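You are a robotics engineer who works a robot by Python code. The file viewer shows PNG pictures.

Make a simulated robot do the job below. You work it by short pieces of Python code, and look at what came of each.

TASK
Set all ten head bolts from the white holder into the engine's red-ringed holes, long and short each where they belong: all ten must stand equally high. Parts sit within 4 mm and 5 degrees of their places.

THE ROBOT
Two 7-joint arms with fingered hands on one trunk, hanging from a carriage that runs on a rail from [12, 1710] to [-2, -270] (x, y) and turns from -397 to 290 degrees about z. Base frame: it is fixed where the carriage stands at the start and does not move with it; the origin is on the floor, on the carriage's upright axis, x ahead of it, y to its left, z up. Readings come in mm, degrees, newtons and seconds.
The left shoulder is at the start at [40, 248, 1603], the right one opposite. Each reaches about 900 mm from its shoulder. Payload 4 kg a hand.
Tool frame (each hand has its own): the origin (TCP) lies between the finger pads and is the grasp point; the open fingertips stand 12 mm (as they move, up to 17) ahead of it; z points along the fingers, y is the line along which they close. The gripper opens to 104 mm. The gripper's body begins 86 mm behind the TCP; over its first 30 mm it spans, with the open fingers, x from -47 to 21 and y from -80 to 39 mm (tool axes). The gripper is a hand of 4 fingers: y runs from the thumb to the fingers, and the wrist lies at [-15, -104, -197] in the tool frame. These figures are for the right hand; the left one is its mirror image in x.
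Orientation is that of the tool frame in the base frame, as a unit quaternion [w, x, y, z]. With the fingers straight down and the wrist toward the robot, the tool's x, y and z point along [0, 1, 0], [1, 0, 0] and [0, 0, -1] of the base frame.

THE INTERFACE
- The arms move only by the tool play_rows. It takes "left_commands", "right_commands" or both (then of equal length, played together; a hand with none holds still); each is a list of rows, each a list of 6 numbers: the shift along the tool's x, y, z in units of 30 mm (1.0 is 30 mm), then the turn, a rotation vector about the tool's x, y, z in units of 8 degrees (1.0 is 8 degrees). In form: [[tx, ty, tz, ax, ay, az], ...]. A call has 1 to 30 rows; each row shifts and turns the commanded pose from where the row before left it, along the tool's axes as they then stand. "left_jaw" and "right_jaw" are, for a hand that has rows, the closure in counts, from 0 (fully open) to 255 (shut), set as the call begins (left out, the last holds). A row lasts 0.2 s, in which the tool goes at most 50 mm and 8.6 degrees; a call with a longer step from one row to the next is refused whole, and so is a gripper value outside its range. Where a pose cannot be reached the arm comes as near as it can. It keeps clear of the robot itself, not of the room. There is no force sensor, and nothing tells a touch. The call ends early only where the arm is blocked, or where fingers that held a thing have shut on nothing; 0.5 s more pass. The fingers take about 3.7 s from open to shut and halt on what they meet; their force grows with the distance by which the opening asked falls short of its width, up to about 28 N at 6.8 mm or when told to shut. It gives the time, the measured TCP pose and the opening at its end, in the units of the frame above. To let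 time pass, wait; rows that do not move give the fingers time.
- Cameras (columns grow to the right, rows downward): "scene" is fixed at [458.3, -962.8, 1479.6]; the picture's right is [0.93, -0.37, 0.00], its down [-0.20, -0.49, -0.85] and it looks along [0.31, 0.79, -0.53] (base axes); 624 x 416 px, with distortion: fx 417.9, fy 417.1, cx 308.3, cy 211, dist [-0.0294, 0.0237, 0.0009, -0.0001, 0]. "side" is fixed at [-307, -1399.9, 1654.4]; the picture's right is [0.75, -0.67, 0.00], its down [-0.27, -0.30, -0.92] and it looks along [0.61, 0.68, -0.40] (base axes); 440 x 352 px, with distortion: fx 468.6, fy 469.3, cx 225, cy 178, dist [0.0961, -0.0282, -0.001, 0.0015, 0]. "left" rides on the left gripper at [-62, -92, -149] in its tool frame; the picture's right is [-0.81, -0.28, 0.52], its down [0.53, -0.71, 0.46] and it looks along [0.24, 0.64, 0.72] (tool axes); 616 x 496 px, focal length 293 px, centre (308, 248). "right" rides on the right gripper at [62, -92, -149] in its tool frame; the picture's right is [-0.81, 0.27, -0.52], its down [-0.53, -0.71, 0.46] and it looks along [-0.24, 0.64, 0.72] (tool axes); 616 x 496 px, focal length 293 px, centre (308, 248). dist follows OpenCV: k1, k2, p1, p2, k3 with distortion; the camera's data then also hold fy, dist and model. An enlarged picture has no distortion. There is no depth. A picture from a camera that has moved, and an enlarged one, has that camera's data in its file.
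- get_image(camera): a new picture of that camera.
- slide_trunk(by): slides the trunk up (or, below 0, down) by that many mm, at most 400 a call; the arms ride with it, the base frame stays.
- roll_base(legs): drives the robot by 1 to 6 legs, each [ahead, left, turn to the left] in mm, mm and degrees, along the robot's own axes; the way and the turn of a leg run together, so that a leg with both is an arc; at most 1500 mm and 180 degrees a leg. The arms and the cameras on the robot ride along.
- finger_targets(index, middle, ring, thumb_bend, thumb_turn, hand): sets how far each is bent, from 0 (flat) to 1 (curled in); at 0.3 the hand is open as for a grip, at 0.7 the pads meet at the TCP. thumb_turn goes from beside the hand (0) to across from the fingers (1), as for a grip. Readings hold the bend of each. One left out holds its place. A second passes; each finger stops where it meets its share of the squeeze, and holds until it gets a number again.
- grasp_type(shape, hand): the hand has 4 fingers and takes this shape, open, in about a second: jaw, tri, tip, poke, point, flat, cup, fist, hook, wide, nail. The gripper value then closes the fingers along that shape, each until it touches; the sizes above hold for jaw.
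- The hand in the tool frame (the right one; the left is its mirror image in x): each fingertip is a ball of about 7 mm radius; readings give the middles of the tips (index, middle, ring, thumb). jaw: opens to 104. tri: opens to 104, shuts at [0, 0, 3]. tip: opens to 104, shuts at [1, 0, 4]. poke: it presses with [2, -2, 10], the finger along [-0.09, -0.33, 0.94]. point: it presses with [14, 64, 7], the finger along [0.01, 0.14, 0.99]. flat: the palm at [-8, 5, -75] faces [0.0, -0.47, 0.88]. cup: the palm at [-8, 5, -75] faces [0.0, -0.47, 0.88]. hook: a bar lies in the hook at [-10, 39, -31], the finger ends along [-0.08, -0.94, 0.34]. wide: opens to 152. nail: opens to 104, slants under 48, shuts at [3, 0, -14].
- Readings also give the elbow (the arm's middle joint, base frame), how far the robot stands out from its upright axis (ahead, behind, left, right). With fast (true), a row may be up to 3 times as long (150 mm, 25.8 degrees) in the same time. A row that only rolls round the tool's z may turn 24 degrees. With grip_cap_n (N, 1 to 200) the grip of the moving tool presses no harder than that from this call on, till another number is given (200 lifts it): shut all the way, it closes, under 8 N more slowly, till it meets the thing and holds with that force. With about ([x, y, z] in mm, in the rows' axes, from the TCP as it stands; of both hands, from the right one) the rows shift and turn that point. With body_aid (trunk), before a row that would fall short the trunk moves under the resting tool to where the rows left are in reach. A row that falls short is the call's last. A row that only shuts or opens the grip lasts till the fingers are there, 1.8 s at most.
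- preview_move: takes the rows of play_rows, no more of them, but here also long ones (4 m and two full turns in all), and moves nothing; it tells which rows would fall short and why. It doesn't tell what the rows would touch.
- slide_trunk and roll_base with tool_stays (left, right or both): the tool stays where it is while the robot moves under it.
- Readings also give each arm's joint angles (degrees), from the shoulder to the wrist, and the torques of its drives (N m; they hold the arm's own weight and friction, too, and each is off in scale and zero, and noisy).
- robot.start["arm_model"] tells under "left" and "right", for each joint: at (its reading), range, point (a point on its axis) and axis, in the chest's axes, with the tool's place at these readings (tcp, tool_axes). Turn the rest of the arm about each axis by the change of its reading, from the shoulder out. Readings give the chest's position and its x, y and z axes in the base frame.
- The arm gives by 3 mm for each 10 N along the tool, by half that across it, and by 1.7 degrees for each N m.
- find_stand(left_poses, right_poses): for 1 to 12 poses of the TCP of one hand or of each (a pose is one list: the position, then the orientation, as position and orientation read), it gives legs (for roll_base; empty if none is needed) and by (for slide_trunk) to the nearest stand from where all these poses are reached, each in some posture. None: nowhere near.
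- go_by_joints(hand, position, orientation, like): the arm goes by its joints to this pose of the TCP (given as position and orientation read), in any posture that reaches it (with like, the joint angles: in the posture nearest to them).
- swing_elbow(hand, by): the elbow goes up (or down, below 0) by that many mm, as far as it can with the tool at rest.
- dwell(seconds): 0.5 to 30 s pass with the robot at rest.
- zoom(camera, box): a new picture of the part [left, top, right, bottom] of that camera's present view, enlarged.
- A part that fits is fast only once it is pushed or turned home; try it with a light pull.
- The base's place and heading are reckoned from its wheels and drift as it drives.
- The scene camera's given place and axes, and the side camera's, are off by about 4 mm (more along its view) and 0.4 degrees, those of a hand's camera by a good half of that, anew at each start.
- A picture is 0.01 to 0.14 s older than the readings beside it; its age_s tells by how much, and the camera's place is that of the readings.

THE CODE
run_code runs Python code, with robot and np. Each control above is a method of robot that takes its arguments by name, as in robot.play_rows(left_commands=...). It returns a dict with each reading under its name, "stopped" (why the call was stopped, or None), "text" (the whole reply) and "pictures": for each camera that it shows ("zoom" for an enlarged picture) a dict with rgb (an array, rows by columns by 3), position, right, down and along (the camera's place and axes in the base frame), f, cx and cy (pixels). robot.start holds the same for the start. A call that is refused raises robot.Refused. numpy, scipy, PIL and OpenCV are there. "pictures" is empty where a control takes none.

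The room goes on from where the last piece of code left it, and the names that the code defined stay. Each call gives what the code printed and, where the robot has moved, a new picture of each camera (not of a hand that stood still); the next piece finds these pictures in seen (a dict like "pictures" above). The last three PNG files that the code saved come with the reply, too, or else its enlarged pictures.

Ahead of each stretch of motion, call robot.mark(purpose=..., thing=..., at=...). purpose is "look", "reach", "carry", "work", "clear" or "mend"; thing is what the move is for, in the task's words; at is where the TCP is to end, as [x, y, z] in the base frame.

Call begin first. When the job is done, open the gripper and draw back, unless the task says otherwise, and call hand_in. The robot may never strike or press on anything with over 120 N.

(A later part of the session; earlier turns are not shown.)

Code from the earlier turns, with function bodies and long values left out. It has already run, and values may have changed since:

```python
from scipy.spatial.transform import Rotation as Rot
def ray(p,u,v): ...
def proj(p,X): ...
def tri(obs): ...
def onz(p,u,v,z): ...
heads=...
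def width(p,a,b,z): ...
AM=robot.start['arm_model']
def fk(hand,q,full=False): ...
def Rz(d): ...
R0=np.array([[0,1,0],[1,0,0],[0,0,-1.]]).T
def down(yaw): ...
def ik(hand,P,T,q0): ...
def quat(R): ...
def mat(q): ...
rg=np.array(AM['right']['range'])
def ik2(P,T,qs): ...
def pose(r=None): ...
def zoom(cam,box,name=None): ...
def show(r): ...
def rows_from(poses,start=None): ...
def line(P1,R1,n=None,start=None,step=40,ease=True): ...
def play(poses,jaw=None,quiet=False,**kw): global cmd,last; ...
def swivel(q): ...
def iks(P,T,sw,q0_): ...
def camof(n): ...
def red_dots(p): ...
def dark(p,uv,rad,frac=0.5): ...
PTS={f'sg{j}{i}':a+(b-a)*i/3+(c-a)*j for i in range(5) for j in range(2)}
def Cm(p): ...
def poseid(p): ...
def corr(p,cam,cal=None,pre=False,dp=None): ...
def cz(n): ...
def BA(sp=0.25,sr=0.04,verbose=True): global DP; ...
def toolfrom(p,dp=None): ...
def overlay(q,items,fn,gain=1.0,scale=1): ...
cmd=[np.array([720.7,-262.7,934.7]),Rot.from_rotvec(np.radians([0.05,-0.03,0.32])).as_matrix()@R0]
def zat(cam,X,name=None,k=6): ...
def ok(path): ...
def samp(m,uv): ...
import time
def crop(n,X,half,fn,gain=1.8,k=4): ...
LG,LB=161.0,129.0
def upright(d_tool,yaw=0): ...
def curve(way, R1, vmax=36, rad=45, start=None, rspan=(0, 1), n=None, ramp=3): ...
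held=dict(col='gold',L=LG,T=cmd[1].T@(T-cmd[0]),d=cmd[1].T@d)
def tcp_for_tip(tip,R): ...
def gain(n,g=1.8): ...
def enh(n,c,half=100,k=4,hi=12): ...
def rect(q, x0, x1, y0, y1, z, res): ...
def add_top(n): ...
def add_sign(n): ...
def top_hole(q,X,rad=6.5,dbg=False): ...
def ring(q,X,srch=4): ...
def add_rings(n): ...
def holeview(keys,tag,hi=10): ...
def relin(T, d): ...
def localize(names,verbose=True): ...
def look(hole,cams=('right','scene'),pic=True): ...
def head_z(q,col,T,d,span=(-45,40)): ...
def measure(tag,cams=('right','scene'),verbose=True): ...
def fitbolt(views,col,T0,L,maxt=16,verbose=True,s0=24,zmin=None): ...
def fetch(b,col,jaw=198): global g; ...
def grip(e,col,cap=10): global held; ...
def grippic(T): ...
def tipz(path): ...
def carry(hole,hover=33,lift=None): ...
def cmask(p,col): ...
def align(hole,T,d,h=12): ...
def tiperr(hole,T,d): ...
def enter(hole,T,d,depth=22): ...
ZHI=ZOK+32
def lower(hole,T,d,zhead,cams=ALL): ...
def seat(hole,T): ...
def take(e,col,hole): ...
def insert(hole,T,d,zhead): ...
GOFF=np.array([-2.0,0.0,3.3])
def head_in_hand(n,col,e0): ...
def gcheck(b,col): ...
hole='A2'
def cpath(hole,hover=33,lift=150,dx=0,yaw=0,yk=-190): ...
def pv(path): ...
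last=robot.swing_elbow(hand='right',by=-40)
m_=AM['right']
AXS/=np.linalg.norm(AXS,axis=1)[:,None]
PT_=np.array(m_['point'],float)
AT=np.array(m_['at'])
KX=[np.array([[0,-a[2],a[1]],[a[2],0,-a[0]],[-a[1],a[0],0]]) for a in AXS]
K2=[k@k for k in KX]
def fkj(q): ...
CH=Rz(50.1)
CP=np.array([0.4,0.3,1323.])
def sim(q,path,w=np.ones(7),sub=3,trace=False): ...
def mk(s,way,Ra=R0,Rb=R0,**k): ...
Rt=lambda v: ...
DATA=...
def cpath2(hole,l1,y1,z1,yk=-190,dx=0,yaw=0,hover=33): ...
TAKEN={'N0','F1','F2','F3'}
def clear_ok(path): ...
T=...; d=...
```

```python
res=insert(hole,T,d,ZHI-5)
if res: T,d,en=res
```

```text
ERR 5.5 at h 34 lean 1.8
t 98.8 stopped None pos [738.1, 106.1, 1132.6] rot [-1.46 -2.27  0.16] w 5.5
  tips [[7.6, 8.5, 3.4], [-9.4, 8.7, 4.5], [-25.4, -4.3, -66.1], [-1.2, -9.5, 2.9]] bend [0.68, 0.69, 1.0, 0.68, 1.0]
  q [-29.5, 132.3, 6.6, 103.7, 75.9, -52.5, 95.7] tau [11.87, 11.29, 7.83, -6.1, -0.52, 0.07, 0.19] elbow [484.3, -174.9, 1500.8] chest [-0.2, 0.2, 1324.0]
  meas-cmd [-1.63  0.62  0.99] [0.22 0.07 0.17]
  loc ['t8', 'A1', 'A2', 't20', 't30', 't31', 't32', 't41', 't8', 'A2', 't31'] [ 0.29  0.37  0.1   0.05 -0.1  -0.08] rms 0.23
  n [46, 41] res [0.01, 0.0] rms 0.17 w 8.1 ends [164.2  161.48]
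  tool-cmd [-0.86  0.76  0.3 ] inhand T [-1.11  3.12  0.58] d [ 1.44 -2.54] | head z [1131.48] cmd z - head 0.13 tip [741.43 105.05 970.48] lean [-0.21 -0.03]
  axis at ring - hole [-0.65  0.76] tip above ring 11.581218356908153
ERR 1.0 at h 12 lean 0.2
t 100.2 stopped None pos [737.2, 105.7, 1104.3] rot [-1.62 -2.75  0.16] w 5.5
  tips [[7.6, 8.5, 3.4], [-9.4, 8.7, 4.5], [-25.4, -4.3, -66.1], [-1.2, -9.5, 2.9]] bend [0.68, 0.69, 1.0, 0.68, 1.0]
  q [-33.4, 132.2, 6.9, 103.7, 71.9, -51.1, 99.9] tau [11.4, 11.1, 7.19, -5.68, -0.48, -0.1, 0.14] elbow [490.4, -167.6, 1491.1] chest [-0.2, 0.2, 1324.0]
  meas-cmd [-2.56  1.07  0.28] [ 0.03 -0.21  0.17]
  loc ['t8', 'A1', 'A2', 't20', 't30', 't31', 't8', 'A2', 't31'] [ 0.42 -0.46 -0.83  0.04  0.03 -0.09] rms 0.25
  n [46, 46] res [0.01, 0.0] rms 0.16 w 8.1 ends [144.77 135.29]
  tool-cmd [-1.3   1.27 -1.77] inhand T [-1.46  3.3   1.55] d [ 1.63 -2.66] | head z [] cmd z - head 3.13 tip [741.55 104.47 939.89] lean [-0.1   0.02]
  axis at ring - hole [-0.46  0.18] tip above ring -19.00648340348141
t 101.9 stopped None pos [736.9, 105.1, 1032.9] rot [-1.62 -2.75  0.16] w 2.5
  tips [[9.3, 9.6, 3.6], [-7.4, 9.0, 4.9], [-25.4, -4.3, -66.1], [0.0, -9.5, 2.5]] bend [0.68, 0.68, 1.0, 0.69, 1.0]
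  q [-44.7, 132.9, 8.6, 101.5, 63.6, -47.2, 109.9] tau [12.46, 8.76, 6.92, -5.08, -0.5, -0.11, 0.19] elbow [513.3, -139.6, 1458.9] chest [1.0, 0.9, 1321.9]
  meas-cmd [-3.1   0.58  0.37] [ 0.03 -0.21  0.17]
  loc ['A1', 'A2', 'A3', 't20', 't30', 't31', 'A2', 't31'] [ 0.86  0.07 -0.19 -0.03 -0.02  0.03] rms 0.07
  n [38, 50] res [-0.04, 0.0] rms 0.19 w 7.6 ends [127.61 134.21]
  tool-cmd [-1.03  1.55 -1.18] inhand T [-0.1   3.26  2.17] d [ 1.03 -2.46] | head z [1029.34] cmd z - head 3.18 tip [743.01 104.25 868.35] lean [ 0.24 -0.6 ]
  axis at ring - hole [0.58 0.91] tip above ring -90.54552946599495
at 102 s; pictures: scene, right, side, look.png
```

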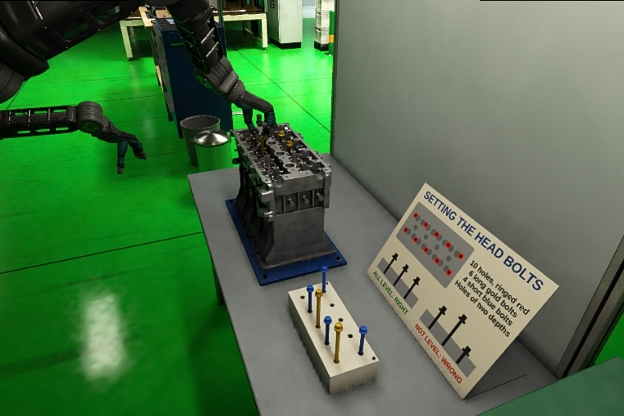

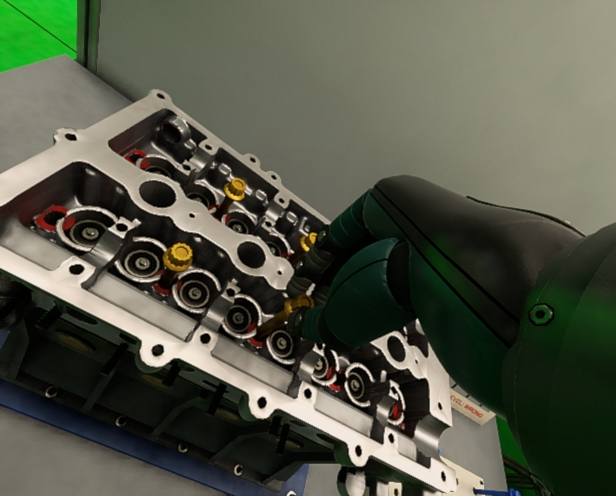

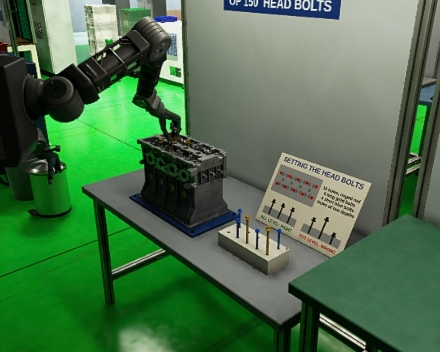

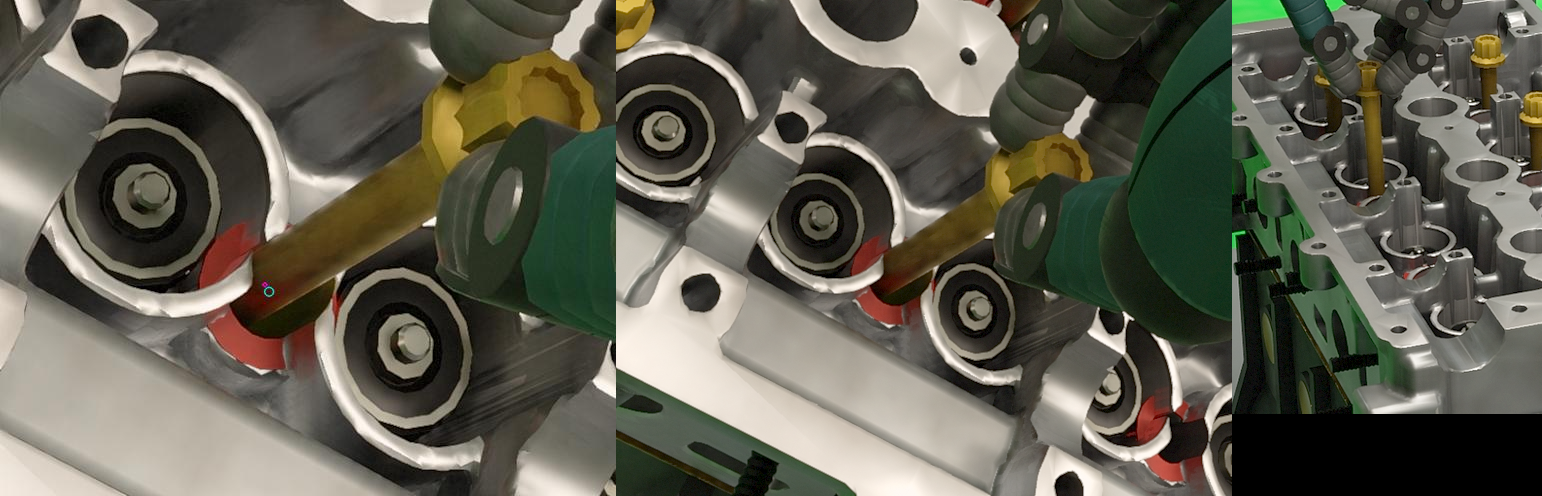

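```python
hz=seat(hole,T)
for k in ('t8','t3','t4'): pass
PTS.pop('t8')
def fpath(c,Ra,b,yaw=0,dx=0):
    g=PTS[b]+GOFF;way=[]
    if c[2]<1045: way.append([c[0],c[1],1052])
    if c[1]>-30: way.append([c[0]+(g[0]-c[0])*(c[1]+110)/(c[1]-g[1])+dx,-110,1052])
    else: way.append([c[0]+(g[0]-c[0])*0.3+dx,-135,1048])
    way+=[g+[0,0,70],g]
    return curve(way,down(yaw),vmax=44,rad=([22] if len(way)==4 else [])+[70,40],rspan=(0.08,0.75),start=(c,Ra))
def kpath(c,Ra,hole,L,yaw=0,dx=0,lift=150):
    Ru=Rz(yaw)@Rt([0,-1.7,0]);pe=PTS[hole]+[-3,1,33+L+2];zc=1026+L+2;yk=-190
    return curve([c+[0,0,lift],[c[0]+(pe[0]-c[0])*(yk-c[1])/(pe[1]-c[1])+dx,yk,zc],[pe[0],pe[1],zc],pe],Ru,vmax=38,rad=[45,70,26],rspan=(0.15,0.7),start=(c,Ra))
def cycle(q,plan,v=True):
    c,Ra=cmd;out=[]
    for b,h in plan:
        L=LG if PTS[b][2]>850 else LB
        p=fpath(c,Ra,b);q,m1=sim(q,p,sub=2);s1=swivel(q)
        p=kpath(*p[-1],h,L);p+=line(np.r_[p[-1][0][:2],1008],p[-1][1],n=4,start=p[-1],ease=False);q,m2=sim(q,p,sub=2);c,Ra=p[-1]
        out.append(f'{b}:{s1:.0f}/{m1:.0f} {h}:{swivel(q):.0f}/{m2:.0f}')
    print('  '.join(out))
plan=[('N2','A1'),('N4','B1'),('F0','B4'),('N1','A4'),('N3','B0'),('F4','A0')]
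qn=np.array(last['right_joint angles']);print('now',swivel(qn));cycle(qn,plan)
q=qn.copy()
for sw in np.arange(swivel(qn),9,-5):
    q,_=iks(CH.T@(cmd[0]-CP),CH.T@cmd[1],sw,q)
    if int(round((swivel(qn)-sw)/5))%3==0:
        print('sw %.0f'%sw,q.round(0),'elbow',(CH@fk('right',q,True)[2][3]+CP).round(0));cycle(q,plan)
```

```text
t 104.0 stopped None pos [737.4, 104.6, 1008.8] rot [-1.7  -2.67  0.16] w 22.9
  tips [[7.9, 19.7, 3.8], [-8.9, 19.5, 4.1], [-25.0, -7.3, -57.1], [-0.1, -19.7, 3.5]] bend [0.61, 0.61, 0.96, 0.62, 1.0]
  q [-48.6, 132.9, 9.6, 100.4, 60.7, -46.4, 112.8] tau [12.21, 8.16, 6.35, -4.63, -0.33, -0.12, 0.14] elbow [518.7, -132.0, 1446.0] chest [1.1, 0.9, 1321.9]
  meas-cmd [-2.6   0.08 -0.28] [-0.05 -0.13  0.16]
SEATED head z [1003.32 1001.27]
now 141.48735672769365
N2:144/14 A1:178/-36  N4:140/-13 B1:-166/-23  F0:160/-16 B4:-144/-53  N1:169/-52 A4:-151/-72  N3:-175/-72 B0:-147/-134  F4:-157/-102 A0:-124/-120
sw 141 [-49. 133.  10. 100.  61. -46. 112.] elbow [ 518. -133. 1448.]
N2:144/14 A1:178/-36  N4:140/-13 B1:-166/-23  F0:160/-16 B4:-144/-53  N1:169/-52 A4:-151/-72  N3:-175/-72 B0:-147/-134  F4:-157/-102 A0:-124/-120
sw 126 [-55. 121.  24. 100.  56. -56. 105.] elbow [ 528. -177. 1404.]
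N2:57/13 A1:105/10  N4:79/4 B1:103/-23  F0:130/-24 B4:91/-36  N1:129/-43 A4:67/-65  N3:141/-80 B0:173/-157  F4:-178/-156 A0:172/-149
sw 111 [-70. 112.  46. 100.  49. -64.  97.] elbow [ 531. -210. 1352.]
N2:90/-3 A1:101/-24  N4:111/-29 B1:94/-60  F0:141/-69 B4:55/-80  N1:145/-97 A4:-121/-194  N3:141/-193 B0:-175/-162  F4:142/-161 A0:-174/-156
sw 96 [-103.  107.   87.  100.   42.  -72.   89.] elbow [ 525. -230. 1293.]
N2:128/-44 A1:95/-85  N4:154/-86 B1:-170/-169  F0:148/-168 B4:-125/-199  N1:158/-198 A4:-136/-187  N3:141/-185 B0:-164/-167  F4:173/-165 A0:-138/-176
sw 81 [-139.  111.  130.  100.   34.  -79.   80.] elbow [ 511. -236. 1233.]
N2:140/-81 A1:168/-155  N4:142/-154 B1:-167/-170  F0:156/-169 B4:-139/-194  N1:165/-193 A4:-147/-183  N3:179/-181 B0:135/-402  F4:77/-359 A0:105/-387
sw 66 [-156.  120.  155.  100.   25.  -85.   70.] elbow [ 489. -229. 1175.]
N2:144/-130 A1:179/-158  N4:140/-157 B1:-166/-170  F0:160/-169 B4:-144/-193  N1:169/-192 A4:-151/-181  N3:-174/-180 B0:-147/-176  F4:-156/-222 A0:-124/-213
sw 51 [-162.  132.  169.  100.   16.  -89.   60.] elbow [ 462. -207. 1124.]
N2:57/-156 A1:104/-171  N4:79/-177 B1:103/-203  F0:130/-205 B4:91/-216  N1:129/-223 A4:66/-246  N3:141/-261 B0:174/-337  F4:-178/-337 A0:172/-329
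sw 36 [-164.  143.  179.  100.    6.  -91.   49.] elbow [ 431. -173. 1082.]
N2:43/-145 A1:111/-153  N4:65/-165 B1:107/-190  F0:115/-189 B4:101/-210  N1:120/-209 A4:81/-225  N3:141/-240 B0:165/-337  F4:179/-333 A0:166/-326
sw 21 [-163.  155.  188.  100.   -5.  -91.   38.] elbow [ 399. -129. 1053.]
N2:30/-134 A1:57/-136  N4:55/-156 B1:111/-180  F0:98/-179 B4:110/-205  N1:110/-204 A4:91/-216  N3:141/-233 B0:163/-338  F4:178/-332 A0:165/-325
at 104 s; pictures: scene, right, side, seat.png
```

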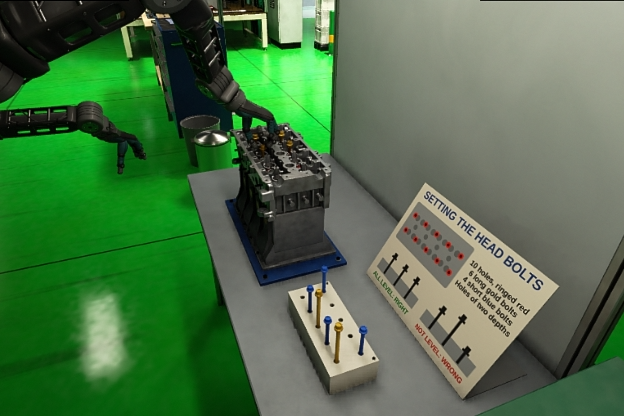

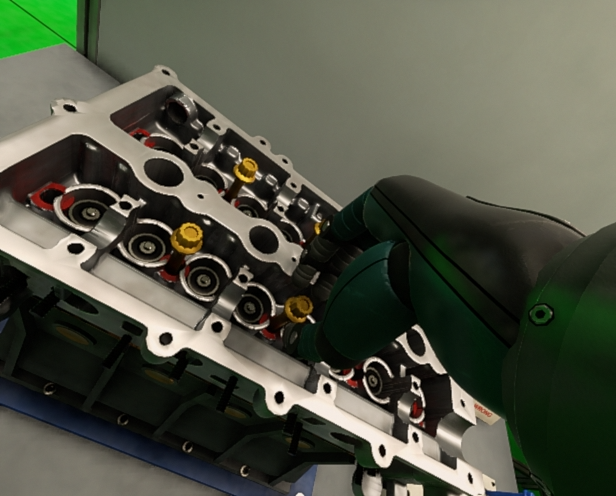

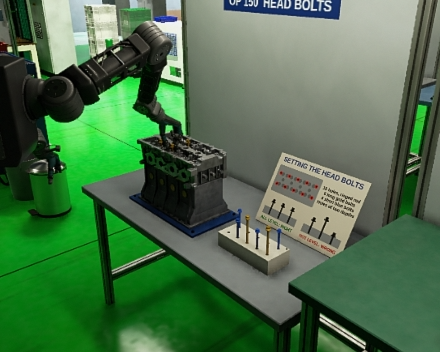

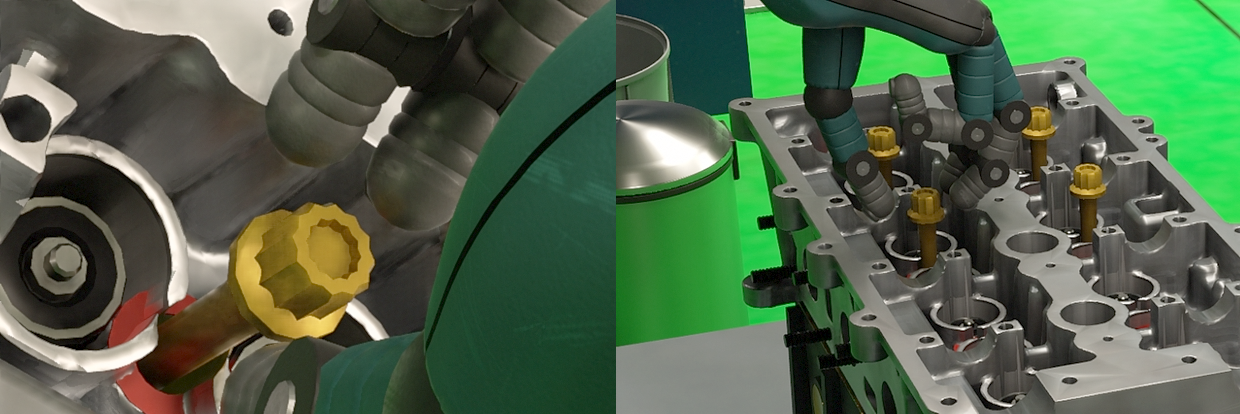

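```python
def fpath(c,Ra,b,hz=0,dx=0,yaw=0):
    g=PTS[b]+GOFF;way=[[c[0],c[1],1052+hz*0.4]];ym=-150 if c[1]>-30 else -175
    way.append([c[0]+(g[0]-c[0])*(c[1]-ym)/(c[1]-g[1])+dx,ym,1045+hz])
    way+=[g+[0,0,70+hz*0.5],g]
    return curve(way,down(yaw),vmax=44,rad=[22+hz*0.3,80,40+hz*0.3],rspan=(0.08,0.75),start=(c,Ra))
def kpath(c,Ra,hole,L,dx=0,yaw=0,lift=None):
    lift=lift or (150 if L==LG else 145)
    Ru=Rz(yaw)@Rt([0,-1.7,0]);pe=PTS[hole]+[0,0,33+L]-Ru@np.array([-1.0,3.0,1.5]);zc=1026+L+2;yk=-180
    return curve([c+[0,0,lift],[c[0]+(pe[0]-c[0])*(yk-c[1])/(pe[1]-c[1])+dx,yk,zc],[pe[0],pe[1],zc],pe],Ru,vmax=38,rad=[45,60,26],rspan=(0.2,0.85),start=(c,Ra))
plen=lambda c,p: np.linalg.norm(np.diff(np.array([c]+[x[0] for x in p]),axis=0),axis=1).sum()
def pcost(q,c,p):
    tr,m=sim(q,p,sub=2,trace=True);dq=np.abs(np.diff(np.vstack([q,tr]),axis=0)).max()
    return tr[-1],m,plen(c,p)+max(0,12-m)*25+max(0,dq-14)*6
def beam(plan,width=5,q=None,start=None):
    B=[(0,np.array(q if q is not None else last['right_joint angles']),tuple(start or cmd),[])]
    for b,h in plan:
        L=LG if PTS[b][2]>850 else LB;N=[]
        for cost,q,(c,Ra),hist in B:
            for hz in (0,60,120):
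                for dx in (-50,0,50):
                    p=fpath(c,Ra,b,hz,dx);q1,m1,c1=pcost(q,c,p)
                    if m1<2: continue
                    for kx in (0,50):
                        p2=kpath(*p[-1],h,L,kx);p2+=line(np.r_[p2[-1][0][:2],1008],p2[-1][1],n=3,start=p2[-1],ease=False)
                        q2,m2,c2=pcost(q1,p[-1][0],p2)
                        N.append((cost+c1+c2,q2,p2[-1],hist+[(b,h,hz,dx,kx,round(swivel(q1)),round(m1),round(swivel(q2)),round(m2))]))
        N.sort(key=lambda x:x[0]);B=[]
        for x in N:
            if all(np.abs(x[1]-y[1]).max()>8 for y in B): B.append(x)
            if len(B)==width: break
    return B
t0=time.time();B=beam(plan);print(time.time()-t0)
for x in B[:3]: print(round(x[0]),x[3])
```

```text
0.7720699310302734
at 104 s; pictures: none, as the robot has not moved
```

```python
c,Ra=cmd
for b in ('N2','N4'):
  for hz in (0,60,120,180):
    for dx in (-50,0,50,100):
        p=fpath(c,Ra,b,hz,dx);q1,m1,c1=pcost(qn,c,p);s=f'{b} {hz} {dx}: {q1.round(0)} sw {swivel(q1):.0f} m {m1:.0f} |'
        for h in ('A1','B1'):
          for kx in (0,60):
            p2=kpath(*p[-1],h,LG,kx);p2+=line(np.r_[p2[-1][0][:2],1008],p2[-1][1],n=3,start=p2[-1],ease=False)
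            q2,m2,c2=pcost(q1,p[-1][0],p2);s+=f' {h}/{kx}: sw {swivel(q2):.0f} m {m2:.0f};'
        print(s)
```

```text
N2 0 -50: [  60.  110. -120.   86.    1.   -7.  121.] sw 145 m 14 | A1/0: sw -179 m -35; A1/60: sw -178 m -35; B1/0: sw -168 m -29; B1/60: sw -168 m -28;
N2 0 0: [  62.  110. -121.   86.    6.   -7.  115.] sw 144 m 14 | A1/0: sw 178 m -36; A1/60: sw 179 m -36; B1/0: sw -169 m -30; B1/60: sw -168 m -29;
N2 0 50: [  64.  110. -122.   86.   12.   -7.  109.] sw 142 m 14 | A1/0: sw 174 m -38; A1/60: sw 176 m -37; B1/0: sw -170 m -31; B1/60: sw -169 m -31;
N2 0 100: [  66.  111. -124.   86.   18.   -7.  102.] sw 141 m 14 | A1/0: sw 171 m -39; A1/60: sw 172 m -38; B1/0: sw -171 m -33; B1/60: sw -171 m -32;
N2 60 -50: [  67.  111. -124.   86.   19.   -7.  100.] sw 141 m 10 | A1/0: sw 170 m -40; A1/60: sw 172 m -39; B1/0: sw -172 m -33; B1/60: sw -171 m -32;
N2 60 0: [  68.  111. -125.   86.   23.   -8.   96.] sw 140 m 14 | A1/0: sw 168 m -41; A1/60: sw 169 m -40; B1/0: sw -173 m -34; B1/60: sw -172 m -33;
N2 60 50: [  70.  112. -126.   86.   27.   -8.   90.] sw 138 m 14 | A1/0: sw 166 m -42; A1/60: sw 167 m -41; B1/0: sw -176 m -35; B1/60: sw -174 m -34;
N2 60 100: [  72.  112. -126.   86.   31.   -8.   86.] sw 137 m 14 | A1/0: sw 166 m -43; A1/60: sw 166 m -42; B1/0: sw -180 m -35; B1/60: sw -176 m -35;
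N2 120 -50: [  74.  113. -127.   86.   35.   -9.   81.] sw 136 m 5 | A1/0: sw -165 m -72; A1/60: sw 167 m -43; B1/0: sw 172 m -36; B1/60: sw 178 m -35;
N2 120 0: [  75.  113. -128.   86.   37.   -9.   79.] sw 135 m 10 | A1/0: sw -118 m -65; A1/60: sw -177 m -43; B1/0: sw 171 m -36; B1/60: sw 174 m -36;
N2 120 50: [  76.  114. -128.   86.   38.   -9.   77.] sw 135 m 14 | A1/0: sw -132 m -48; A1/60: sw -99 m -96; B1/0: sw 176 m -36; B1/60: sw 171 m -36;
N2 120 100: [  76.  114. -128.   86.   39.   -9.   76.] sw 134 m 14 | A1/0: sw -133 m -44; A1/60: sw -91 m -95; B1/0: sw -179 m -36; B1/60: sw 170 m -36;
N2 180 -50: [  79.  114. -129.   86.   43.  -10.   70.] sw 133 m 4 | A1/0: sw 140 m 7; A1/60: sw 149 m 5; B1/0: sw 156 m 9; B1/60: sw 156 m 11;
N2 180 0: [  78.  114. -129.   86.   42.  -10.   71.] sw 133 m 9 | A1/0: sw 142 m 6; A1/60: sw -131 m -50; B1/0: sw 170 m 2; B1/60: sw 172 m -36;
N2 180 50: [  78.  114. -129.   86.   42.  -10.   71.] sw 133 m 14 | A1/0: sw 146 m 5; A1/60: sw -131 m -50; B1/0: sw -168 m -37; B1/60: sw 178 m -36;
N2 180 100: [  78.  114. -129.   86.   42.  -10.   72.] sw 133 m 14 | A1/0: sw 150 m 3; A1/60: sw -130 m -51; B1/0: sw -167 m -37; B1/60: sw 176 m -36;
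N4 0 -50: [  77.  112. -137.   70.   11.    8.  105.] sw 145 m 10 | A1/0: sw -176 m -34; A1/60: sw -175 m -34; B1/0: sw -167 m -27; B1/60: sw -167 m -26;
N4 0 0: [  74.  111. -136.   70.   22.    8.   97.] sw 147 m 11 | A1/0: sw 180 m -36; A1/60: sw -178 m -35; B1/0: sw -168 m -29; B1/60: sw -168 m -28;
N4 0 50: [  70.  110. -135.   70.   36.    9.   85.] sw 151 m 12 | A1/0: sw 175 m -38; A1/60: sw 177 m -37; B1/0: sw -169 m -31; B1/60: sw -169 m -30;
N4 0 100: [  56.  106. -129.   70.   62.   14.   67.] sw 161 m 14 | A1/0: sw 168 m -40; A1/60: sw 170 m -39; B1/0: sw -172 m -33; B1/60: sw -171 m -32;
N4 60 -50: [  67.  109. -134.   70.   44.   10.   79.] sw 153 m 9 | A1/0: sw 172 m -39; A1/60: sw 175 m -38; B1/0: sw -170 m -32; B1/60: sw -169 m -31;
N4 60 0: [  58.  106. -130.   70.   59.   13.   69.] sw 160 m 13 | A1/0: sw 169 m -40; A1/60: sw 171 m -39; B1/0: sw -172 m -33; B1/60: sw -171 m -32;
N4 60 50: [  30.  102. -114.   70.   79.   20.   60.] sw 173 m 14 | A1/0: sw 166 m -42; A1/60: sw 167 m -41; B1/0: sw -177 m -35; B1/60: sw -174 m -34;
N4 60 100: [  94.  120. -137.   70.  122.  -13.  -20.] sw 126 m 10 | A1/0: sw -139 m -39; A1/60: sw 157 m -3; B1/0: sw 171 m 1; B1/60: sw 147 m 12;
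N4 120 -50: [  11.  101. -100.   70.   86.   23.   59.] sw 180 m 4 | A1/0: sw -87 m -107; A1/60: sw 168 m -43; B1/0: sw 172 m -36; B1/60: sw 179 m -35;
N4 120 0: [  95.  121. -137.   70.  120.  -13.  -19.] sw 125 m 10 | A1/0: sw 160 m -6; A1/60: sw 143 m 10; B1/0: sw 152 m 12; B1/60: sw 137 m 12;
N4 120 50: [  95.  121. -137.   70.  120.  -13.  -19.] sw 126 m 10 | A1/0: sw 166 m -15; A1/60: sw 148 m 6; B1/0: sw 158 m 10; B1/60: sw 140 m 12;
N4 120 100: [  94.  120. -137.   70.  122.  -13.  -20.] sw 126 m 10 | A1/0: sw -141 m -38; A1/60: sw 160 m -6; B1/0: sw 179 m -4; B1/60: sw 150 m 12;
N4 180 -50: [  96.  122. -137.   70.  116.  -14.  -17.] sw 123 m 3 | A1/0: sw 129 m 9; A1/60: sw 120 m 13; B1/0: sw 131 m 13; B1/60: sw 6 m -3;
N4 180 0: [  96.  121. -137.   70.  117.  -14.  -17.] sw 124 m 9 | A1/0: sw 137 m 7; A1/60: sw 126 m 13; B1/0: sw 136 m 13; B1/60: sw 127 m 13;
N4 180 50: [  95.  121. -137.   70.  118.  -13.  -18.] sw 125 m 10 | A1/0: sw 148 m 4; A1/60: sw 135 m 12; B1/0: sw 143 m 12; B1/60: sw 132 m 12;
N4 180 100: [  95.  121. -137.   70.  120.  -13.  -19.] sw 125 m 10 | A1/0: sw 165 m -14; A1/60: sw 147 m 7; B1/0: sw 156 m 11; B1/60: sw 139 m 12;
at 104 s; pictures: none, as the robot has not moved
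```

```python
def beam(plan,width=5,q=None,start=None,HZ=(0,70,140,180)):
    B=[(0,np.array(q if q is not None else last['right_joint angles']),tuple(start or cmd),[])]
    for b,h in plan:
        L=LG if PTS[b][2]>850 else LB;N=[]
        for cost,q,(c,Ra),hist in B:
            for hz in HZ:
                for dx in (-50,0,50):
                    p=fpath(c,Ra,b,hz,dx);q1,m1,c1=pcost(q,c,p)
                    if m1<-8: continue
                    for kx in (0,60):
                        p2=kpath(*p[-1],h,L,kx);p2+=line(np.r_[p2[-1][0][:2],1008],p2[-1][1],n=3,start=p2[-1],ease=False)
                        q2,m2,c2=pcost(q1,p[-1][0],p2)
                        N.append((cost+c1+c2,q2,p2[-1],hist+[(b,h,hz,dx,kx,round(swivel(q1)),round(m1),round(swivel(q2)),round(m2))]))
        N.sort(key=lambda x:x[0]);B=[]
        for x in N:
            if all(np.abs(x[1]-y[1]).max()>10 for y in B): B.append(x)
            if len(B)==width: break
    return B
q=qn.copy()
for sw in (136,131,126):
    q,_=iks(CH.T@(cmd[0]-CP),CH.T@cmd[1],sw,q)
    if sw==136: continue
    t0=time.time();B=beam(plan,q=q,width=4);print(sw,q.round(0),(CH@fk('right',q,True)[2][3]+CP).round(0),time.time()-t0)
    for x in B[:1]: print(round(x[0]),x[3])
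```

```text
131 [-52. 125.  19. 100.  57. -53. 107.] [ 526. -164. 1418.] 6.675466299057007
11256 [('N2', 'A1', 180, -50, 0, 131, 9, 117, 12), ('N4', 'B1', 140, -50, 60, 124, 6, 128, 13), ('F0', 'B4', 180, 0, 60, 141, 19, 53, 24), ('N1', 'A4', 180, 50, 60, 133, 10, 55, 14), ('N3', 'B0', 140, 50, 0, 140, 4, 104, 8), ('F4', 'A0', 0, -50, 0, 177, 26, 157, -19)]
126 [-55. 121.  24. 100.  56. -56. 105.] [ 529. -178. 1403.] 4.261277675628662
at 104 s; pictures: none, as the robot has not moved
```

```python
for sw in (5,20,35):
    q,_=iks(CH.T@(cmd[0]-CP),CH.T@cmd[1],sw,[25,25,0,100,0,-90,40])
    t0=time.time();B=beam(plan,q=q,width=4);print(sw,q.round(0),(CH@fk('right',q,True)[2][3]+CP).round(0),time.time()-t0)
    for x in B[:2]: print(round(x[0]),x[3])
for sw in (10,20,30):
    for P in ([718,-366,1050],[718,-366,869]):
        q,_=iks(CH.T@(np.array(P)-CP),CH.T@R0,sw,[-10,20,70,90,25,-70,-20]);print(sw,P,q.round(0),(CH@fk('right',q,True)[2][3]+CP).round(0))
```

```text
5 [ 20.  12.  17. 100. -16. -89.  26.] [ 363.  -72. 1037.] 7.964511871337891
9466 [('N2', 'A1', 0, -50, 60, 15, 18, 32, 4), ('N4', 'B1', 140, 50, 0, 17, 11, 40, 12), ('F0', 'B4', 0, 0, 60, 44, 31, 47, 23), ('N1', 'A4', 180, 0, 60, 38, 13, 47, 12), ('N3', 'B0', 140, 0, 0, 38, 14, 62, 24), ('F4', 'A0', 0, 0, 0, 52, 31, 83, 23)]
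9505 [('N2', 'A1', 0, -50, 60, 15, 18, 32, 4), ('N4', 'B1', 140, 50, 0, 17, 11, 40, 12), ('F0', 'B4', 0, 0, 60, 44, 31, 47, 23), ('N1', 'A4', 180, 0, 60, 38, 13, 47, 12), ('N3', 'B0', 180, 50, 0, 30, 13, 48, 20), ('F4', 'A0', 0, 0, 0, 43, 35, 70, 23)]
20 [ 18.  24.   9. 100.  -6. -91.  37.] [ 395. -124. 1051.] 6.9184558391571045
9519 [('N2', 'A1', 0, -50, 60, 29, 18, 56, 12), ('N4', 'B1', 180, 50, 0, 26, 14, 61, 17), ('F0', 'B4', 140, 50, 60, 45, 29, 47, 23), ('N1', 'A4', 0, 0, 60, 43, 16, 53, 14), ('N3', 'B0', 180, 50, 0, 32, 15, 50, 21), ('F4', 'A0', 0, 0, 0, 45, 36, 73, 24)]
9520 [('N2', 'A1', 0, -50, 60, 29, 18, 56, 12), ('N4', 'B1', 180, 50, 0, 26, 14, 61, 17), ('F0', 'B4', 140, 50, 60, 45, 29, 47, 23), ('N1', 'A4', 0, 0, 60, 43, 16, 53, 14), ('N3', 'B0', 140, -50, 0, 40, 11, 68, 25), ('F4', 'A0', 0, 0, 0, 55, 29, 86, 19)]
35 [ 17.  35.   0. 100.   5. -91.  48.] [ 428. -169. 1078.] 7.471389532089233
9693 [('N2', 'A1', 70, 0, 60, 32, 15, 62, 15), ('N4', 'B1', 180, 50, 60, 28, 16, 69, 25), ('F0', 'B4', 180, 50, 60, 45, 27, 47, 23), ('N1', 'A4', 180, 0, 60, 38, 13, 48, 12), ('N3', 'B0', 140, 0, 0, 38, 14, 63, 24), ('F4', 'A0', 0, 0, 0, 52, 31, 84, 23)]
9733 [('N2', 'A1', 70, 0, 60, 32, 15, 62, 15), ('N4', 'B1', 180, 50, 60, 28, 16, 69, 25), ('F0', 'B4', 180, 50, 60, 45, 27, 47, 23), ('N1', 'A4', 180, 0, 60, 38, 13, 48, 12), ('N3', 'B0', 180, 50, 0, 31, 13, 49, 20), ('F4', 'A0', 0, 0, 0, 43, 35, 71, 23)]
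10 [718, -366, 1050] [ -5.  29.  80. 101.  26. -93. -18.] [ 345. -260. 1054.]
10 [718, -366, 869] [ -5.  17.  77.  86.  25. -69. -27.] [ 300. -224. 1023.]
20 [718, -366, 1050] [-14.  30.  78. 101.  33. -90. -11.] [ 324. -295. 1064.]
20 [718, -366, 869] [-12.  19.  73.  86.  30. -66. -21.] [ 285. -256. 1031.]
30 [718, -366, 1050] [-23.  32.  77. 101.  39. -85.  -5.] [ 306. -328. 1082.]
30 [718, -366, 869] [-19.  22.  68.  86.  35. -62. -15.] [ 274. -288. 1045.]
at 104 s; pictures: none, as the robot has not moved
```

```python
c,Ra=cmd
def yawed(p,a,k0=0.0,k1=0.85):
    n=len(p);out=[]
    for i,(x,R) in enumerate(p):
        s=np.clip(((i+1)/n-k0)/(k1-k0),0,1);out.append((x,Rz(a*np.sin(np.pi*s)**2)@R))
    return out
for b in ('N2','N4'):
  for hz in (0,70,140):
    for dx in (-150,-100,-50,0,100):
        for a in (0,-25,25):
            p=yawed(fpath(c,Ra,b,hz,dx),a,0.1);q1,m1,c1=pcost(qn,c,p)
            if q1[1]<90: print(b,hz,dx,a,q1.round(0),round(swivel(q1)),round(m1))
q=qn.copy()
for sw in (136,132,129,126,123,120,117):
    q,_=iks(CH.T@(cmd[0]-CP),CH.T@cmd[1],sw,q);s=f'{sw} dz {(CH@fk("right",q,True)[2][3]+CP)[2]-1448:.0f}:'
    for hz,dx in ((0,0),(0,50),(0,-50),(70,0),(140,0)):
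        q1,m1,c1=pcost(q,c,fpath(c,Ra,'N2',hz,dx));s+=f' sw{swivel(q1):.0f}/m{m1:.0f}'
    print(s)
```

```text
136 dz -15: sw143/m17 sw142/m17 sw144/m17 sw138/m15 sw134/m12
132 dz -26: sw142/m16 sw141/m16 sw143/m16 sw138/m16 sw133/m14
129 dz -36: sw141/m14 sw141/m14 sw143/m14 sw138/m15 sw133/m14
126 dz -45: sw61/m13 sw67/m13 sw68/m13 sw54/m13 sw41/m13
123 dz -55: sw70/m11 sw70/m11 sw71/m11 sw57/m11 sw46/m11
120 dz -65: sw74/m8 sw74/m8 sw75/m8 sw61/m8 sw50/m8
117 dz -76: sw79/m5 sw78/m5 sw79/m5 sw65/m5 sw54/m5
at 104 s; pictures: none, as the robot has not moved
```

```python
def fetch(b,col,hz=0,dx=0):
    g=PTS[b]+GOFF
    robot.mark(purpose='reach',thing=('long gold' if col=='gold' else 'short blue')+' head bolt in the white holder',at=g.round(1).tolist())
    path=fpath(cmd[0],cmd[1],b,hz,dx);q1,m1,_=pcost(np.array(last['right_joint angles']),cmd[0],path);print('predicted',q1.round(0),round(swivel(q1)),round(m1),'first rows',[(x[0]-cmd[0]).round(0).tolist() for x in path[:3]])
    if not ok(path): return None
    play(path,jaw=198);print('  swivel',swivel(last['right_joint angles']));TAKEN.add(b)
    return gcheck(b,col)
robot.mark(purpose='reach',thing='long gold head bolt in the white holder',at=(PTS['N2']+GOFF).round(1).tolist())
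last=robot.swing_elbow(hand='right',by=-58);show(last);print(swivel(last['right_joint angles']))
qn=np.array(last['right_joint angles'])
for b in ('N2','N4'):
  for hz,dx in ((0,0),(70,0),(140,0),(140,50),(180,0),(180,50)):
    p=fpath(c,Ra,b,hz,dx);q1,m1,c1=pcost(qn,c,p);s=f'{b} {hz} {dx} {q1.round(0)} sw{swivel(q1):.0f}/m{m1:.0f} cost {c1:.0f}'
    for kx in (0,60):
        p2=kpath(*p[-1],'A1',LG,kx);p2+=line(np.r_[p2[-1][0][:2],1008],p2[-1][1],n=3,start=p2[-1],ease=False)
        q2,m2,c2=pcost(q1,p[-1][0],p2);s+=f' | {kx}: {q2.round(0)} sw {swivel(q2):.0f} m {m2:.0f}'
    print(s)
```

```text
t 105.0 stopped None pos [737.3, 104.3, 1008.8] rot [-1.86 -2.68  0.08] w 23.1
  tips [[7.9, 19.7, 3.8], [-8.9, 19.5, 4.1], [-24.9, -6.3, -56.2], [-0.1, -19.7, 3.5]] bend [0.61, 0.61, 0.95, 0.61, 1.0]
  q [-57.4, 118.6, 28.4, 100.3, 53.7, -58.4, 103.3] tau [12.17, 8.28, 8.82, -2.66, -0.49, 0.02, 0.18] elbow [528.1, -187.6, 1391.1] chest [-0.2, 0.0, 1323.0]
122.3954369132739
N2 0 0 [-48.  36.  53.  86.  52. -44.   9.] sw71/m10 cost 658 | 0: [-72.  94.  52. 107.  44. -64.  89.] sw 102 m -6 | 60: [-70.  94.  51. 107.  44. -64.  89.] sw 103 m -4
N2 70 0 [-38.  31.  57.  86.  47. -50.   2.] sw58/m10 cost 725 | 0: [-57.  96.  36. 107.  45. -63.  90.] sw 104 m 9 | 60: [-56.  96.  35. 107.  45. -63.  90.] sw 105 m 10
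N2 140 0 [-31.  27.  61.  86.  43. -55.  -5.] sw47/m10 cost 797 | 0: [-43.  99.  19. 107.  46. -60.  93.] sw 109 m 19 | 60: [-42.  99.  19. 107.  46. -60.  93.] sw 109 m 24
N2 140 50 [-31.  27.  61.  86.  43. -55.  -5.] sw47/m10 cost 795 | 0: [-43.  99.  20. 107.  46. -60.  93.] sw 109 m 19 | 60: [-42.  99.  19. 107.  46. -60.  93.] sw 109 m 24
N2 180 0 [-27.  25.  63.  86.  40. -58.  -8.] sw41/m10 cost 842 | 0: [-37. 103.  11. 107.  48. -57.  96.] sw 114 m 16 | 60: [-37. 103.  11. 107.  48. -57.  96.] sw 114 m 21
N2 180 50 [-27.  25.  63.  86.  40. -57.  -8.] sw41/m10 cost 847 | 0: [-37. 103.  11. 107.  48. -58.  96.] sw 114 m 16 | 60: [-37. 103.  11. 107.  48. -57.  96.] sw 114 m 21
N4 0 0 [-46.  38.  60.  69.  67. -44. -15.] sw68/m10 cost 751 | 0: [-76.  94.  57. 107.  44. -64.  88.] sw 102 m -10 | 60: [-75.  94.  55. 107.  44. -64.  88.] sw 102 m -9
N4 70 0 [-37.  34.  66.  69.  59. -50. -20.] sw54/m10 cost 813 | 0: [-59.  95.  39. 107.  44. -63.  90.] sw 104 m 7 | 60: [-59.  95.  38. 107.  44. -63.  90.] sw 104 m 7
N4 140 0 [-29.  31.  72.  69.  51. -56. -25.] sw42/m10 cost 880 | 0: [-43.  99.  19. 107.  46. -60.  93.] sw 109 m 19 | 60: [-43.  99.  19. 107.  46. -60.  93.] sw 109 m 23
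N4 140 50 [-29.  31.  72.  69.  51. -56. -25.] sw42/m10 cost 878 | 0: [-43.  99.  19. 107.  46. -60.  93.] sw 109 m 19 | 60: [-43.  99.  19. 107.  46. -60.  93.] sw 109 m 23
N4 180 0 [-25.  30.  75.  69.  48. -58. -27.] sw36/m10 cost 922 | 0: [-37. 103.  10. 107.  48. -57.  96.] sw 115 m 16 | 60: [-37. 103.  11. 107.  48. -57.  96.] sw 114 m 21
N4 180 50 [-25.  30.  75.  69.  48. -58. -27.] sw36/m10 cost 928 | 0: [-37. 103.  10. 107.  48. -57.  96.] sw 115 m 16 | 60: [-37. 103.  11. 107.  48. -57.  96.] sw 115 m 21
at 105 s; pictures: scene, side
```

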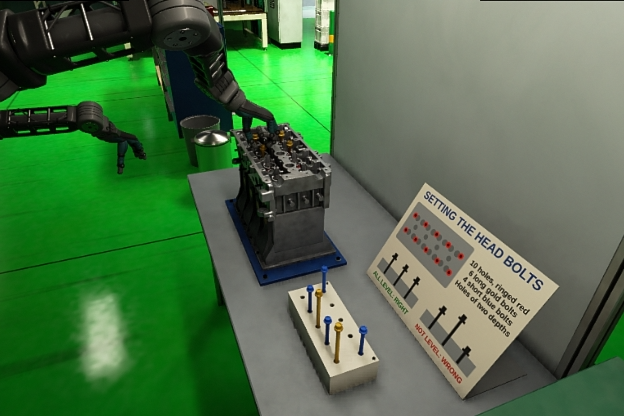

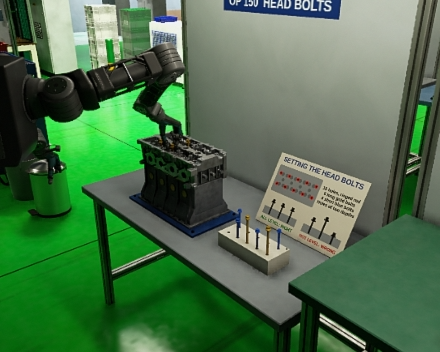

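```python
GOFF=np.array([-2.8,0.3,3.2])
e=fetch('N2','gold',hz=50)
if e is not None and last['right_joint angles'][1]<70:
    q,_=iks(CH.T@(cmd[0]-CP),CH.T@cmd[1],24,last['right_joint angles']);ez=(CH@fk('right',q,True)[2][3]+CP)[2]
    last=robot.swing_elbow(hand='right',by=float(round(ez-last['right_elbow'][2])));show(last);print(swivel(last['right_joint angles']))
    e=gcheck('N2','gold')
```

```text
predicted [-41.  32.  56.  86.  48. -48.   4.] 61 10 first rows [[0.0, 0.0, 10.0], [-0.0, -0.0, 33.0], [-1.0, -21.0, 63.0]]
t 109.2 stopped None pos [717.0, -367.3, 868.9] rot [0.   0.   0.16] w 23.1
  tips [[7.9, 19.7, 3.8], [-8.9, 19.5, 4.1], [-24.9, -6.3, -56.2], [-0.1, -19.7, 3.5]] bend [0.61, 0.61, 0.95, 0.61, 1.0]
  q [-39.1, 31.0, 56.7, 86.0, 47.4, -49.6, 1.7] tau [-1.9, 14.83, 8.49, 8.25, 0.0, 0.52, 0.14] elbow [263.6, -367.2, 1106.9] chest [-0.4, -0.1, 1322.6]
  meas-cmd [-1.05 -1.24 -0.4 ] [0.   0.   0.16]
  swivel 58.2875448450957
  n [50, 50] res [-0.0, -0.0] rms 0.02 w 7.4 ends [126.92 132.09]
  tool-cmd [-0.65 -1.04 -1.94] bolt-tool [ 3.51  0.47 -1.26] bolt-map [ 0.06 -0.28  0.  ]
  head in hand [ 3.51  0.37 -1.34] rms 1.33 prior [ 3.67  0.54 -1.88]
t 110.4 stopped None pos [717.1, -366.1, 868.9] rot [ 0.16 -0.16  0.  ] w 23.1
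  tips [[7.9, 19.7, 3.8], [-8.9, 19.5, 4.1], [-24.9, -6.3, -56.2], [-0.1, -19.7, 3.5]] bend [0.61, 0.61, 0.95, 0.61, 1.0]
  q [-16.3, 20.4, 70.1, 86.0, 33.4, -63.5, -17.8] tau [-0.54, 16.62, 4.06, 11.54, 0.2, 0.39, 0.2] elbow [277.3, -270.9, 1039.4] chest [0.2, 1.1, 1323.3]
25.54978332634351
  n [50, 50] res [0.0, 0.0] rms 0.03 w 7.5 ends [126.98 132.08]
  tool-cmd [-1.31  0.92 -0.4 ] bolt-tool [ 4.36 -1.07 -2.8 ] bolt-map [0.25 0.15 0.  ]
  head in hand [ 3.84 -0.82 -2.16] rms 1.39 prior [ 4.21 -0.69 -2.8 ]
at 110 s; pictures: scene, right, side, look.png
```

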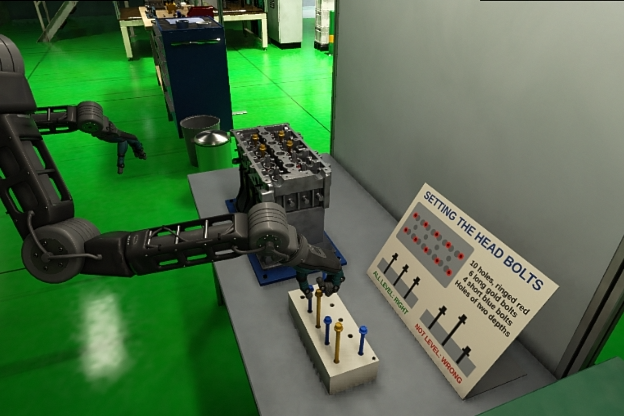

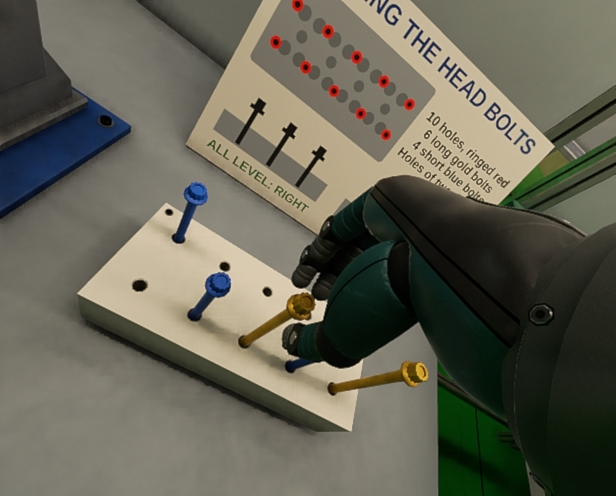

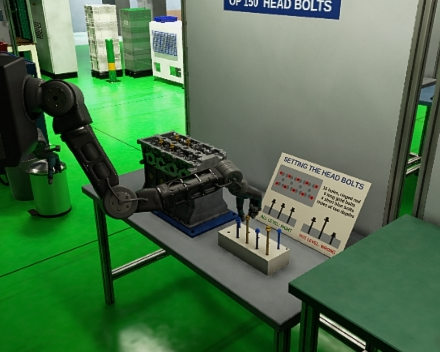

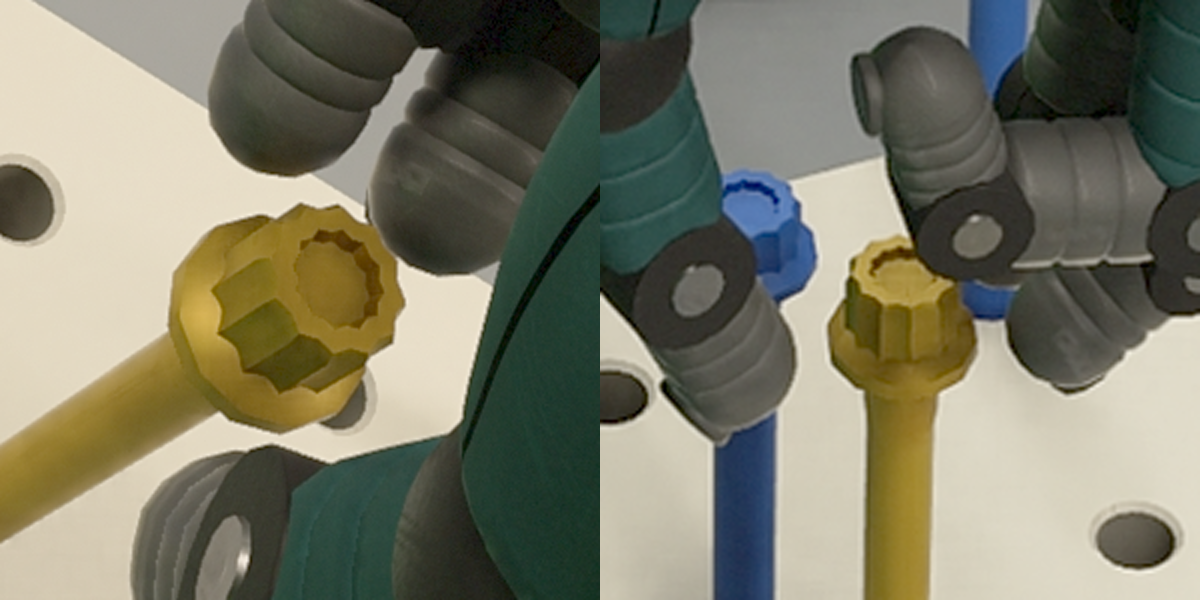

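```python
def take(e,col,hole):
    grip(e,col)
    tp=np.array(last['right_fingertips']);gap=(tp[0,1]+tp[1,1])/2-tp[3,1]
    if not 17.0<gap<24.5: print('odd grip',gap);return None
    held['d']=np.array([0,-0.03,1.]);held['d']/=np.linalg.norm(held['d']);held['T']=np.array([-1,3,1.5])
    robot.mark(purpose='carry',thing=('long gold' if col=='gold' else 'short blue')+' head bolt to a red-ringed hole',at=(PTS[hole]+[-3,1,49]).round(1).tolist())
    opts=[]
    for kx in (0,30,60):
        for lift in (120,150,170):
            p=kpath(cmd[0],cmd[1],hole,held['L'],kx,lift=lift)
            q2,m2,c2=pcost(np.array(last['right_joint angles']),cmd[0],p);opts.append((c2,kx,lift,m2,q2,p))
    for c2,kx,lift,m2,q2,p in sorted(opts,key=lambda x:x[0]):
        if m2>4 and clear_ok(p) and ok(p+[(p[-1][0]-[0,0,150],p[-1][1])]):
            print('carry',kx,lift,'margin',round(m2),q2.round(0));play(p);print('  swivel',swivel(last['right_joint angles']));return look(hole)
hole='B1'
res=take(e,'gold',hole)
if res:
    T,d,en=res
    res=insert(hole,T,d,ZHI-5)
    if res: T,d,en=res
```

```text
t 112.3 stopped None pos [717.7, -367.3, 868.7] rot [0. 0. 0.] w 4.9
  tips [[9.3, 10.0, 3.5], [-8.5, 9.9, 4.4], [-24.9, -5.4, -63.6], [0.0, -10.2, 3.1]] bend [0.67, 0.68, 1.0, 0.68, 1.0]
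  q [-16.4, 20.5, 70.0, 86.1, 33.3, -63.5, -17.6] tau [-0.44, 14.85, 4.2, 10.85, 0.11, 0.28, 0.17] elbow [278.0, -277.5, 1038.8] chest [0.2, 0.7, 1323.2]
  meas-cmd [-0.78 -1.38 -0.79] [0. 0. 0.]
  clearance to holder bolts 21, tip over engine 1024
carry 0 120 margin 13 [ 29.  55.   3.  92.  26. -95.  41.]
t 116.8 stopped None pos [818.3, 24.1, 1154.0] rot [ 0.   -1.62 -0.16] w 6.7
  tips [[9.3, 10.0, 3.5], [-8.5, 9.9, 4.4], [-25.3, -3.9, -65.9], [-0.3, -9.6, 2.3]] bend [0.68, 0.68, 1.0, 0.68, 1.0]
  q [28.4, 53.9, 3.9, 92.6, 25.1, -95.2, 40.1] tau [10.61, 15.62, 7.56, 7.59, -0.35, 0.48, 0.18] elbow [494.2, -209.2, 1171.8] chest [0.1, 0.7, 1323.2]
  meas-cmd [-2.24 -0.6  -0.31] [ 0.    0.08 -0.16]
  swivel 42.65287987018661
  loc ['h3', 't1', 't2', 't3', 't4', 't5', 't6', 'B1', 't32', 't1', 't2', 'B1'] [ 0.06  0.53  0.68 -0.03 -0.05 -0.  ] rms 0.21
  n [44, 48] res [-0.01, -0.0] rms 0.13 w 7.9 ends [164.06 161.2 ]
  tool-cmd [-1.02  0.19 -1.38] inhand T [-0.97  4.18  1.56] d [-0.1  -3.03] | head z [] cmd z - head 2.82 tip [819.78  23.68 990.54] lean [-1.41 -0.09]
  axis at ring - hole [-4.58 -0.07] tip above ring 31.639977508104835
ERR 3.8 at h 32 lean 1.4
t 117.9 stopped None pos [818.1, 24.3, 1132.5] rot [ 0.08 -3.    0.  ] w 3.3
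  tips [[8.2, 8.6, 4.3], [-8.5, 9.9, 4.4], [-25.3, -3.9, -65.9], [-0.1, -10.0, 3.2]] bend [0.68, 0.68, 1.0, 0.69, 1.0]
  q [24.1, 53.1, 5.3, 93.8, 23.7, -92.0, 41.4] tau [10.43, 15.22, 8.34, 8.27, -0.43, 0.52, 0.16] elbow [484.8, -213.8, 1160.0] chest [0.0, 0.7, 1323.2]
  meas-cmd [-2.21 -0.18 -0.14] [-0.    0.11 -0.  ]
  loc ['h3', 't1', 't2', 't3', 't4', 't5', 't6', 'B1', 't2', 't4', 'B1'] [-0.47  0.45  0.31 -0.05 -0.04  0.07] rms 0.21
  n [46, 48] res [-0.01, -0.0] rms 0.12 w 8.0 ends [165.26 157.78]
  tool-cmd [-0.82  0.61 -0.13] inhand T [-0.86  3.22  1.55] d [-2.17 -0.43] | head z [] cmd z - head 1.51 tip [830.07  18.08 970.41] lean [ 2.59 -2.19]
  axis at ring - hole [ 7.01 -6.06] tip above ring 11.512260963244103
ERR 8.6 at h 12 lean 3.4
t 119.0 stopped None pos [819.3, 24.2, 1128.8] rot [ 2.19 -0.57  0.  ] w 3.3
  tips [[8.2, 8.6, 4.3], [-8.5, 9.9, 4.4], [-25.3, -3.9, -65.9], [-0.1, -10.0, 3.2]] bend [0.68, 0.68, 1.0, 0.69, 1.0]
  q [24.5, 52.5, 6.6, 92.3, 25.9, -92.1, 40.8] tau [10.4, 15.11, 7.55, 8.54, -0.4, 0.48, 0.2] elbow [486.7, -210.4, 1158.2] chest [0.1, 0.6, 1323.2]
  meas-cmd [-1.87  0.32  0.27] [-0.09 -0.05 -0.  ]
  loc ['h3', 't1', 't2', 't3', 't4', 't5', 't6', 'B1', 't2', 't4', 'B1'] [ 0.06  0.33  0.77 -0.08 -0.14  0.12] rms 0.22
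  n [46, 49] res [-0.0, -0.0] rms 0.12 w 7.9 ends [165.01 161.39]
  tool-cmd [-0.78  0.59 -0.03] inhand T [-0.91  3.19  1.53] d [-2.31 -0.29] | head z [] cmd z - head 1.56 tip [824.69  23.3  965.97] lean [ 0.39 -0.11]
  axis at ring - hole [ 1.16 -0.42] tip above ring 7.071680314274204
ERR 1.2 at h 7 lean 0.4
t 120.5 stopped None pos [820.3, 22.1, 1106.7] rot [ 2.35 -0.24 -0.16] w 3.3
  tips [[8.2, 8.6, 4.3], [-8.5, 9.9, 4.4], [-25.3, -3.9, -65.9], [-0.1, -10.0, 3.2]] bend [0.68, 0.68, 1.0, 0.69, 1.0]
  q [21.9, 51.5, 7.4, 91.8, 25.5, -89.9, 41.1] tau [10.02, 15.11, 7.83, 8.62, -0.34, 0.45, 0.17] elbow [479.9, -212.9, 1150.8] chest [0.1, 0.7, 1323.2]
  meas-cmd [-0.86 -1.86  1.22] [-0.04 -0.11 -0.16]
  loc ['t2', 't3', 't4', 't5', 't6', 'B1', 't2', 'B1'] [-0.33  0.44 -0.32 -0.03  0.02  0.1 ] rms 0.24
  n [44, 50] res [-0.01, 0.0] rms 0.14 w 7.9 ends [147.72 138.62]
  tool-cmd [-0.83 -0.03  0.52] inhand T [-0.05  3.01 -9.89] d [-2.51 -0.15] | head z [1115.88] cmd z - head -10.4 tip [823.24  23.15 954.88] lean [-0.03 -0.11]
  axis at ring - hole [-0.34 -0.54] tip above ring -4.020850762929854
NOT IN
at 120 s; pictures: scene, right, side, look.png
```

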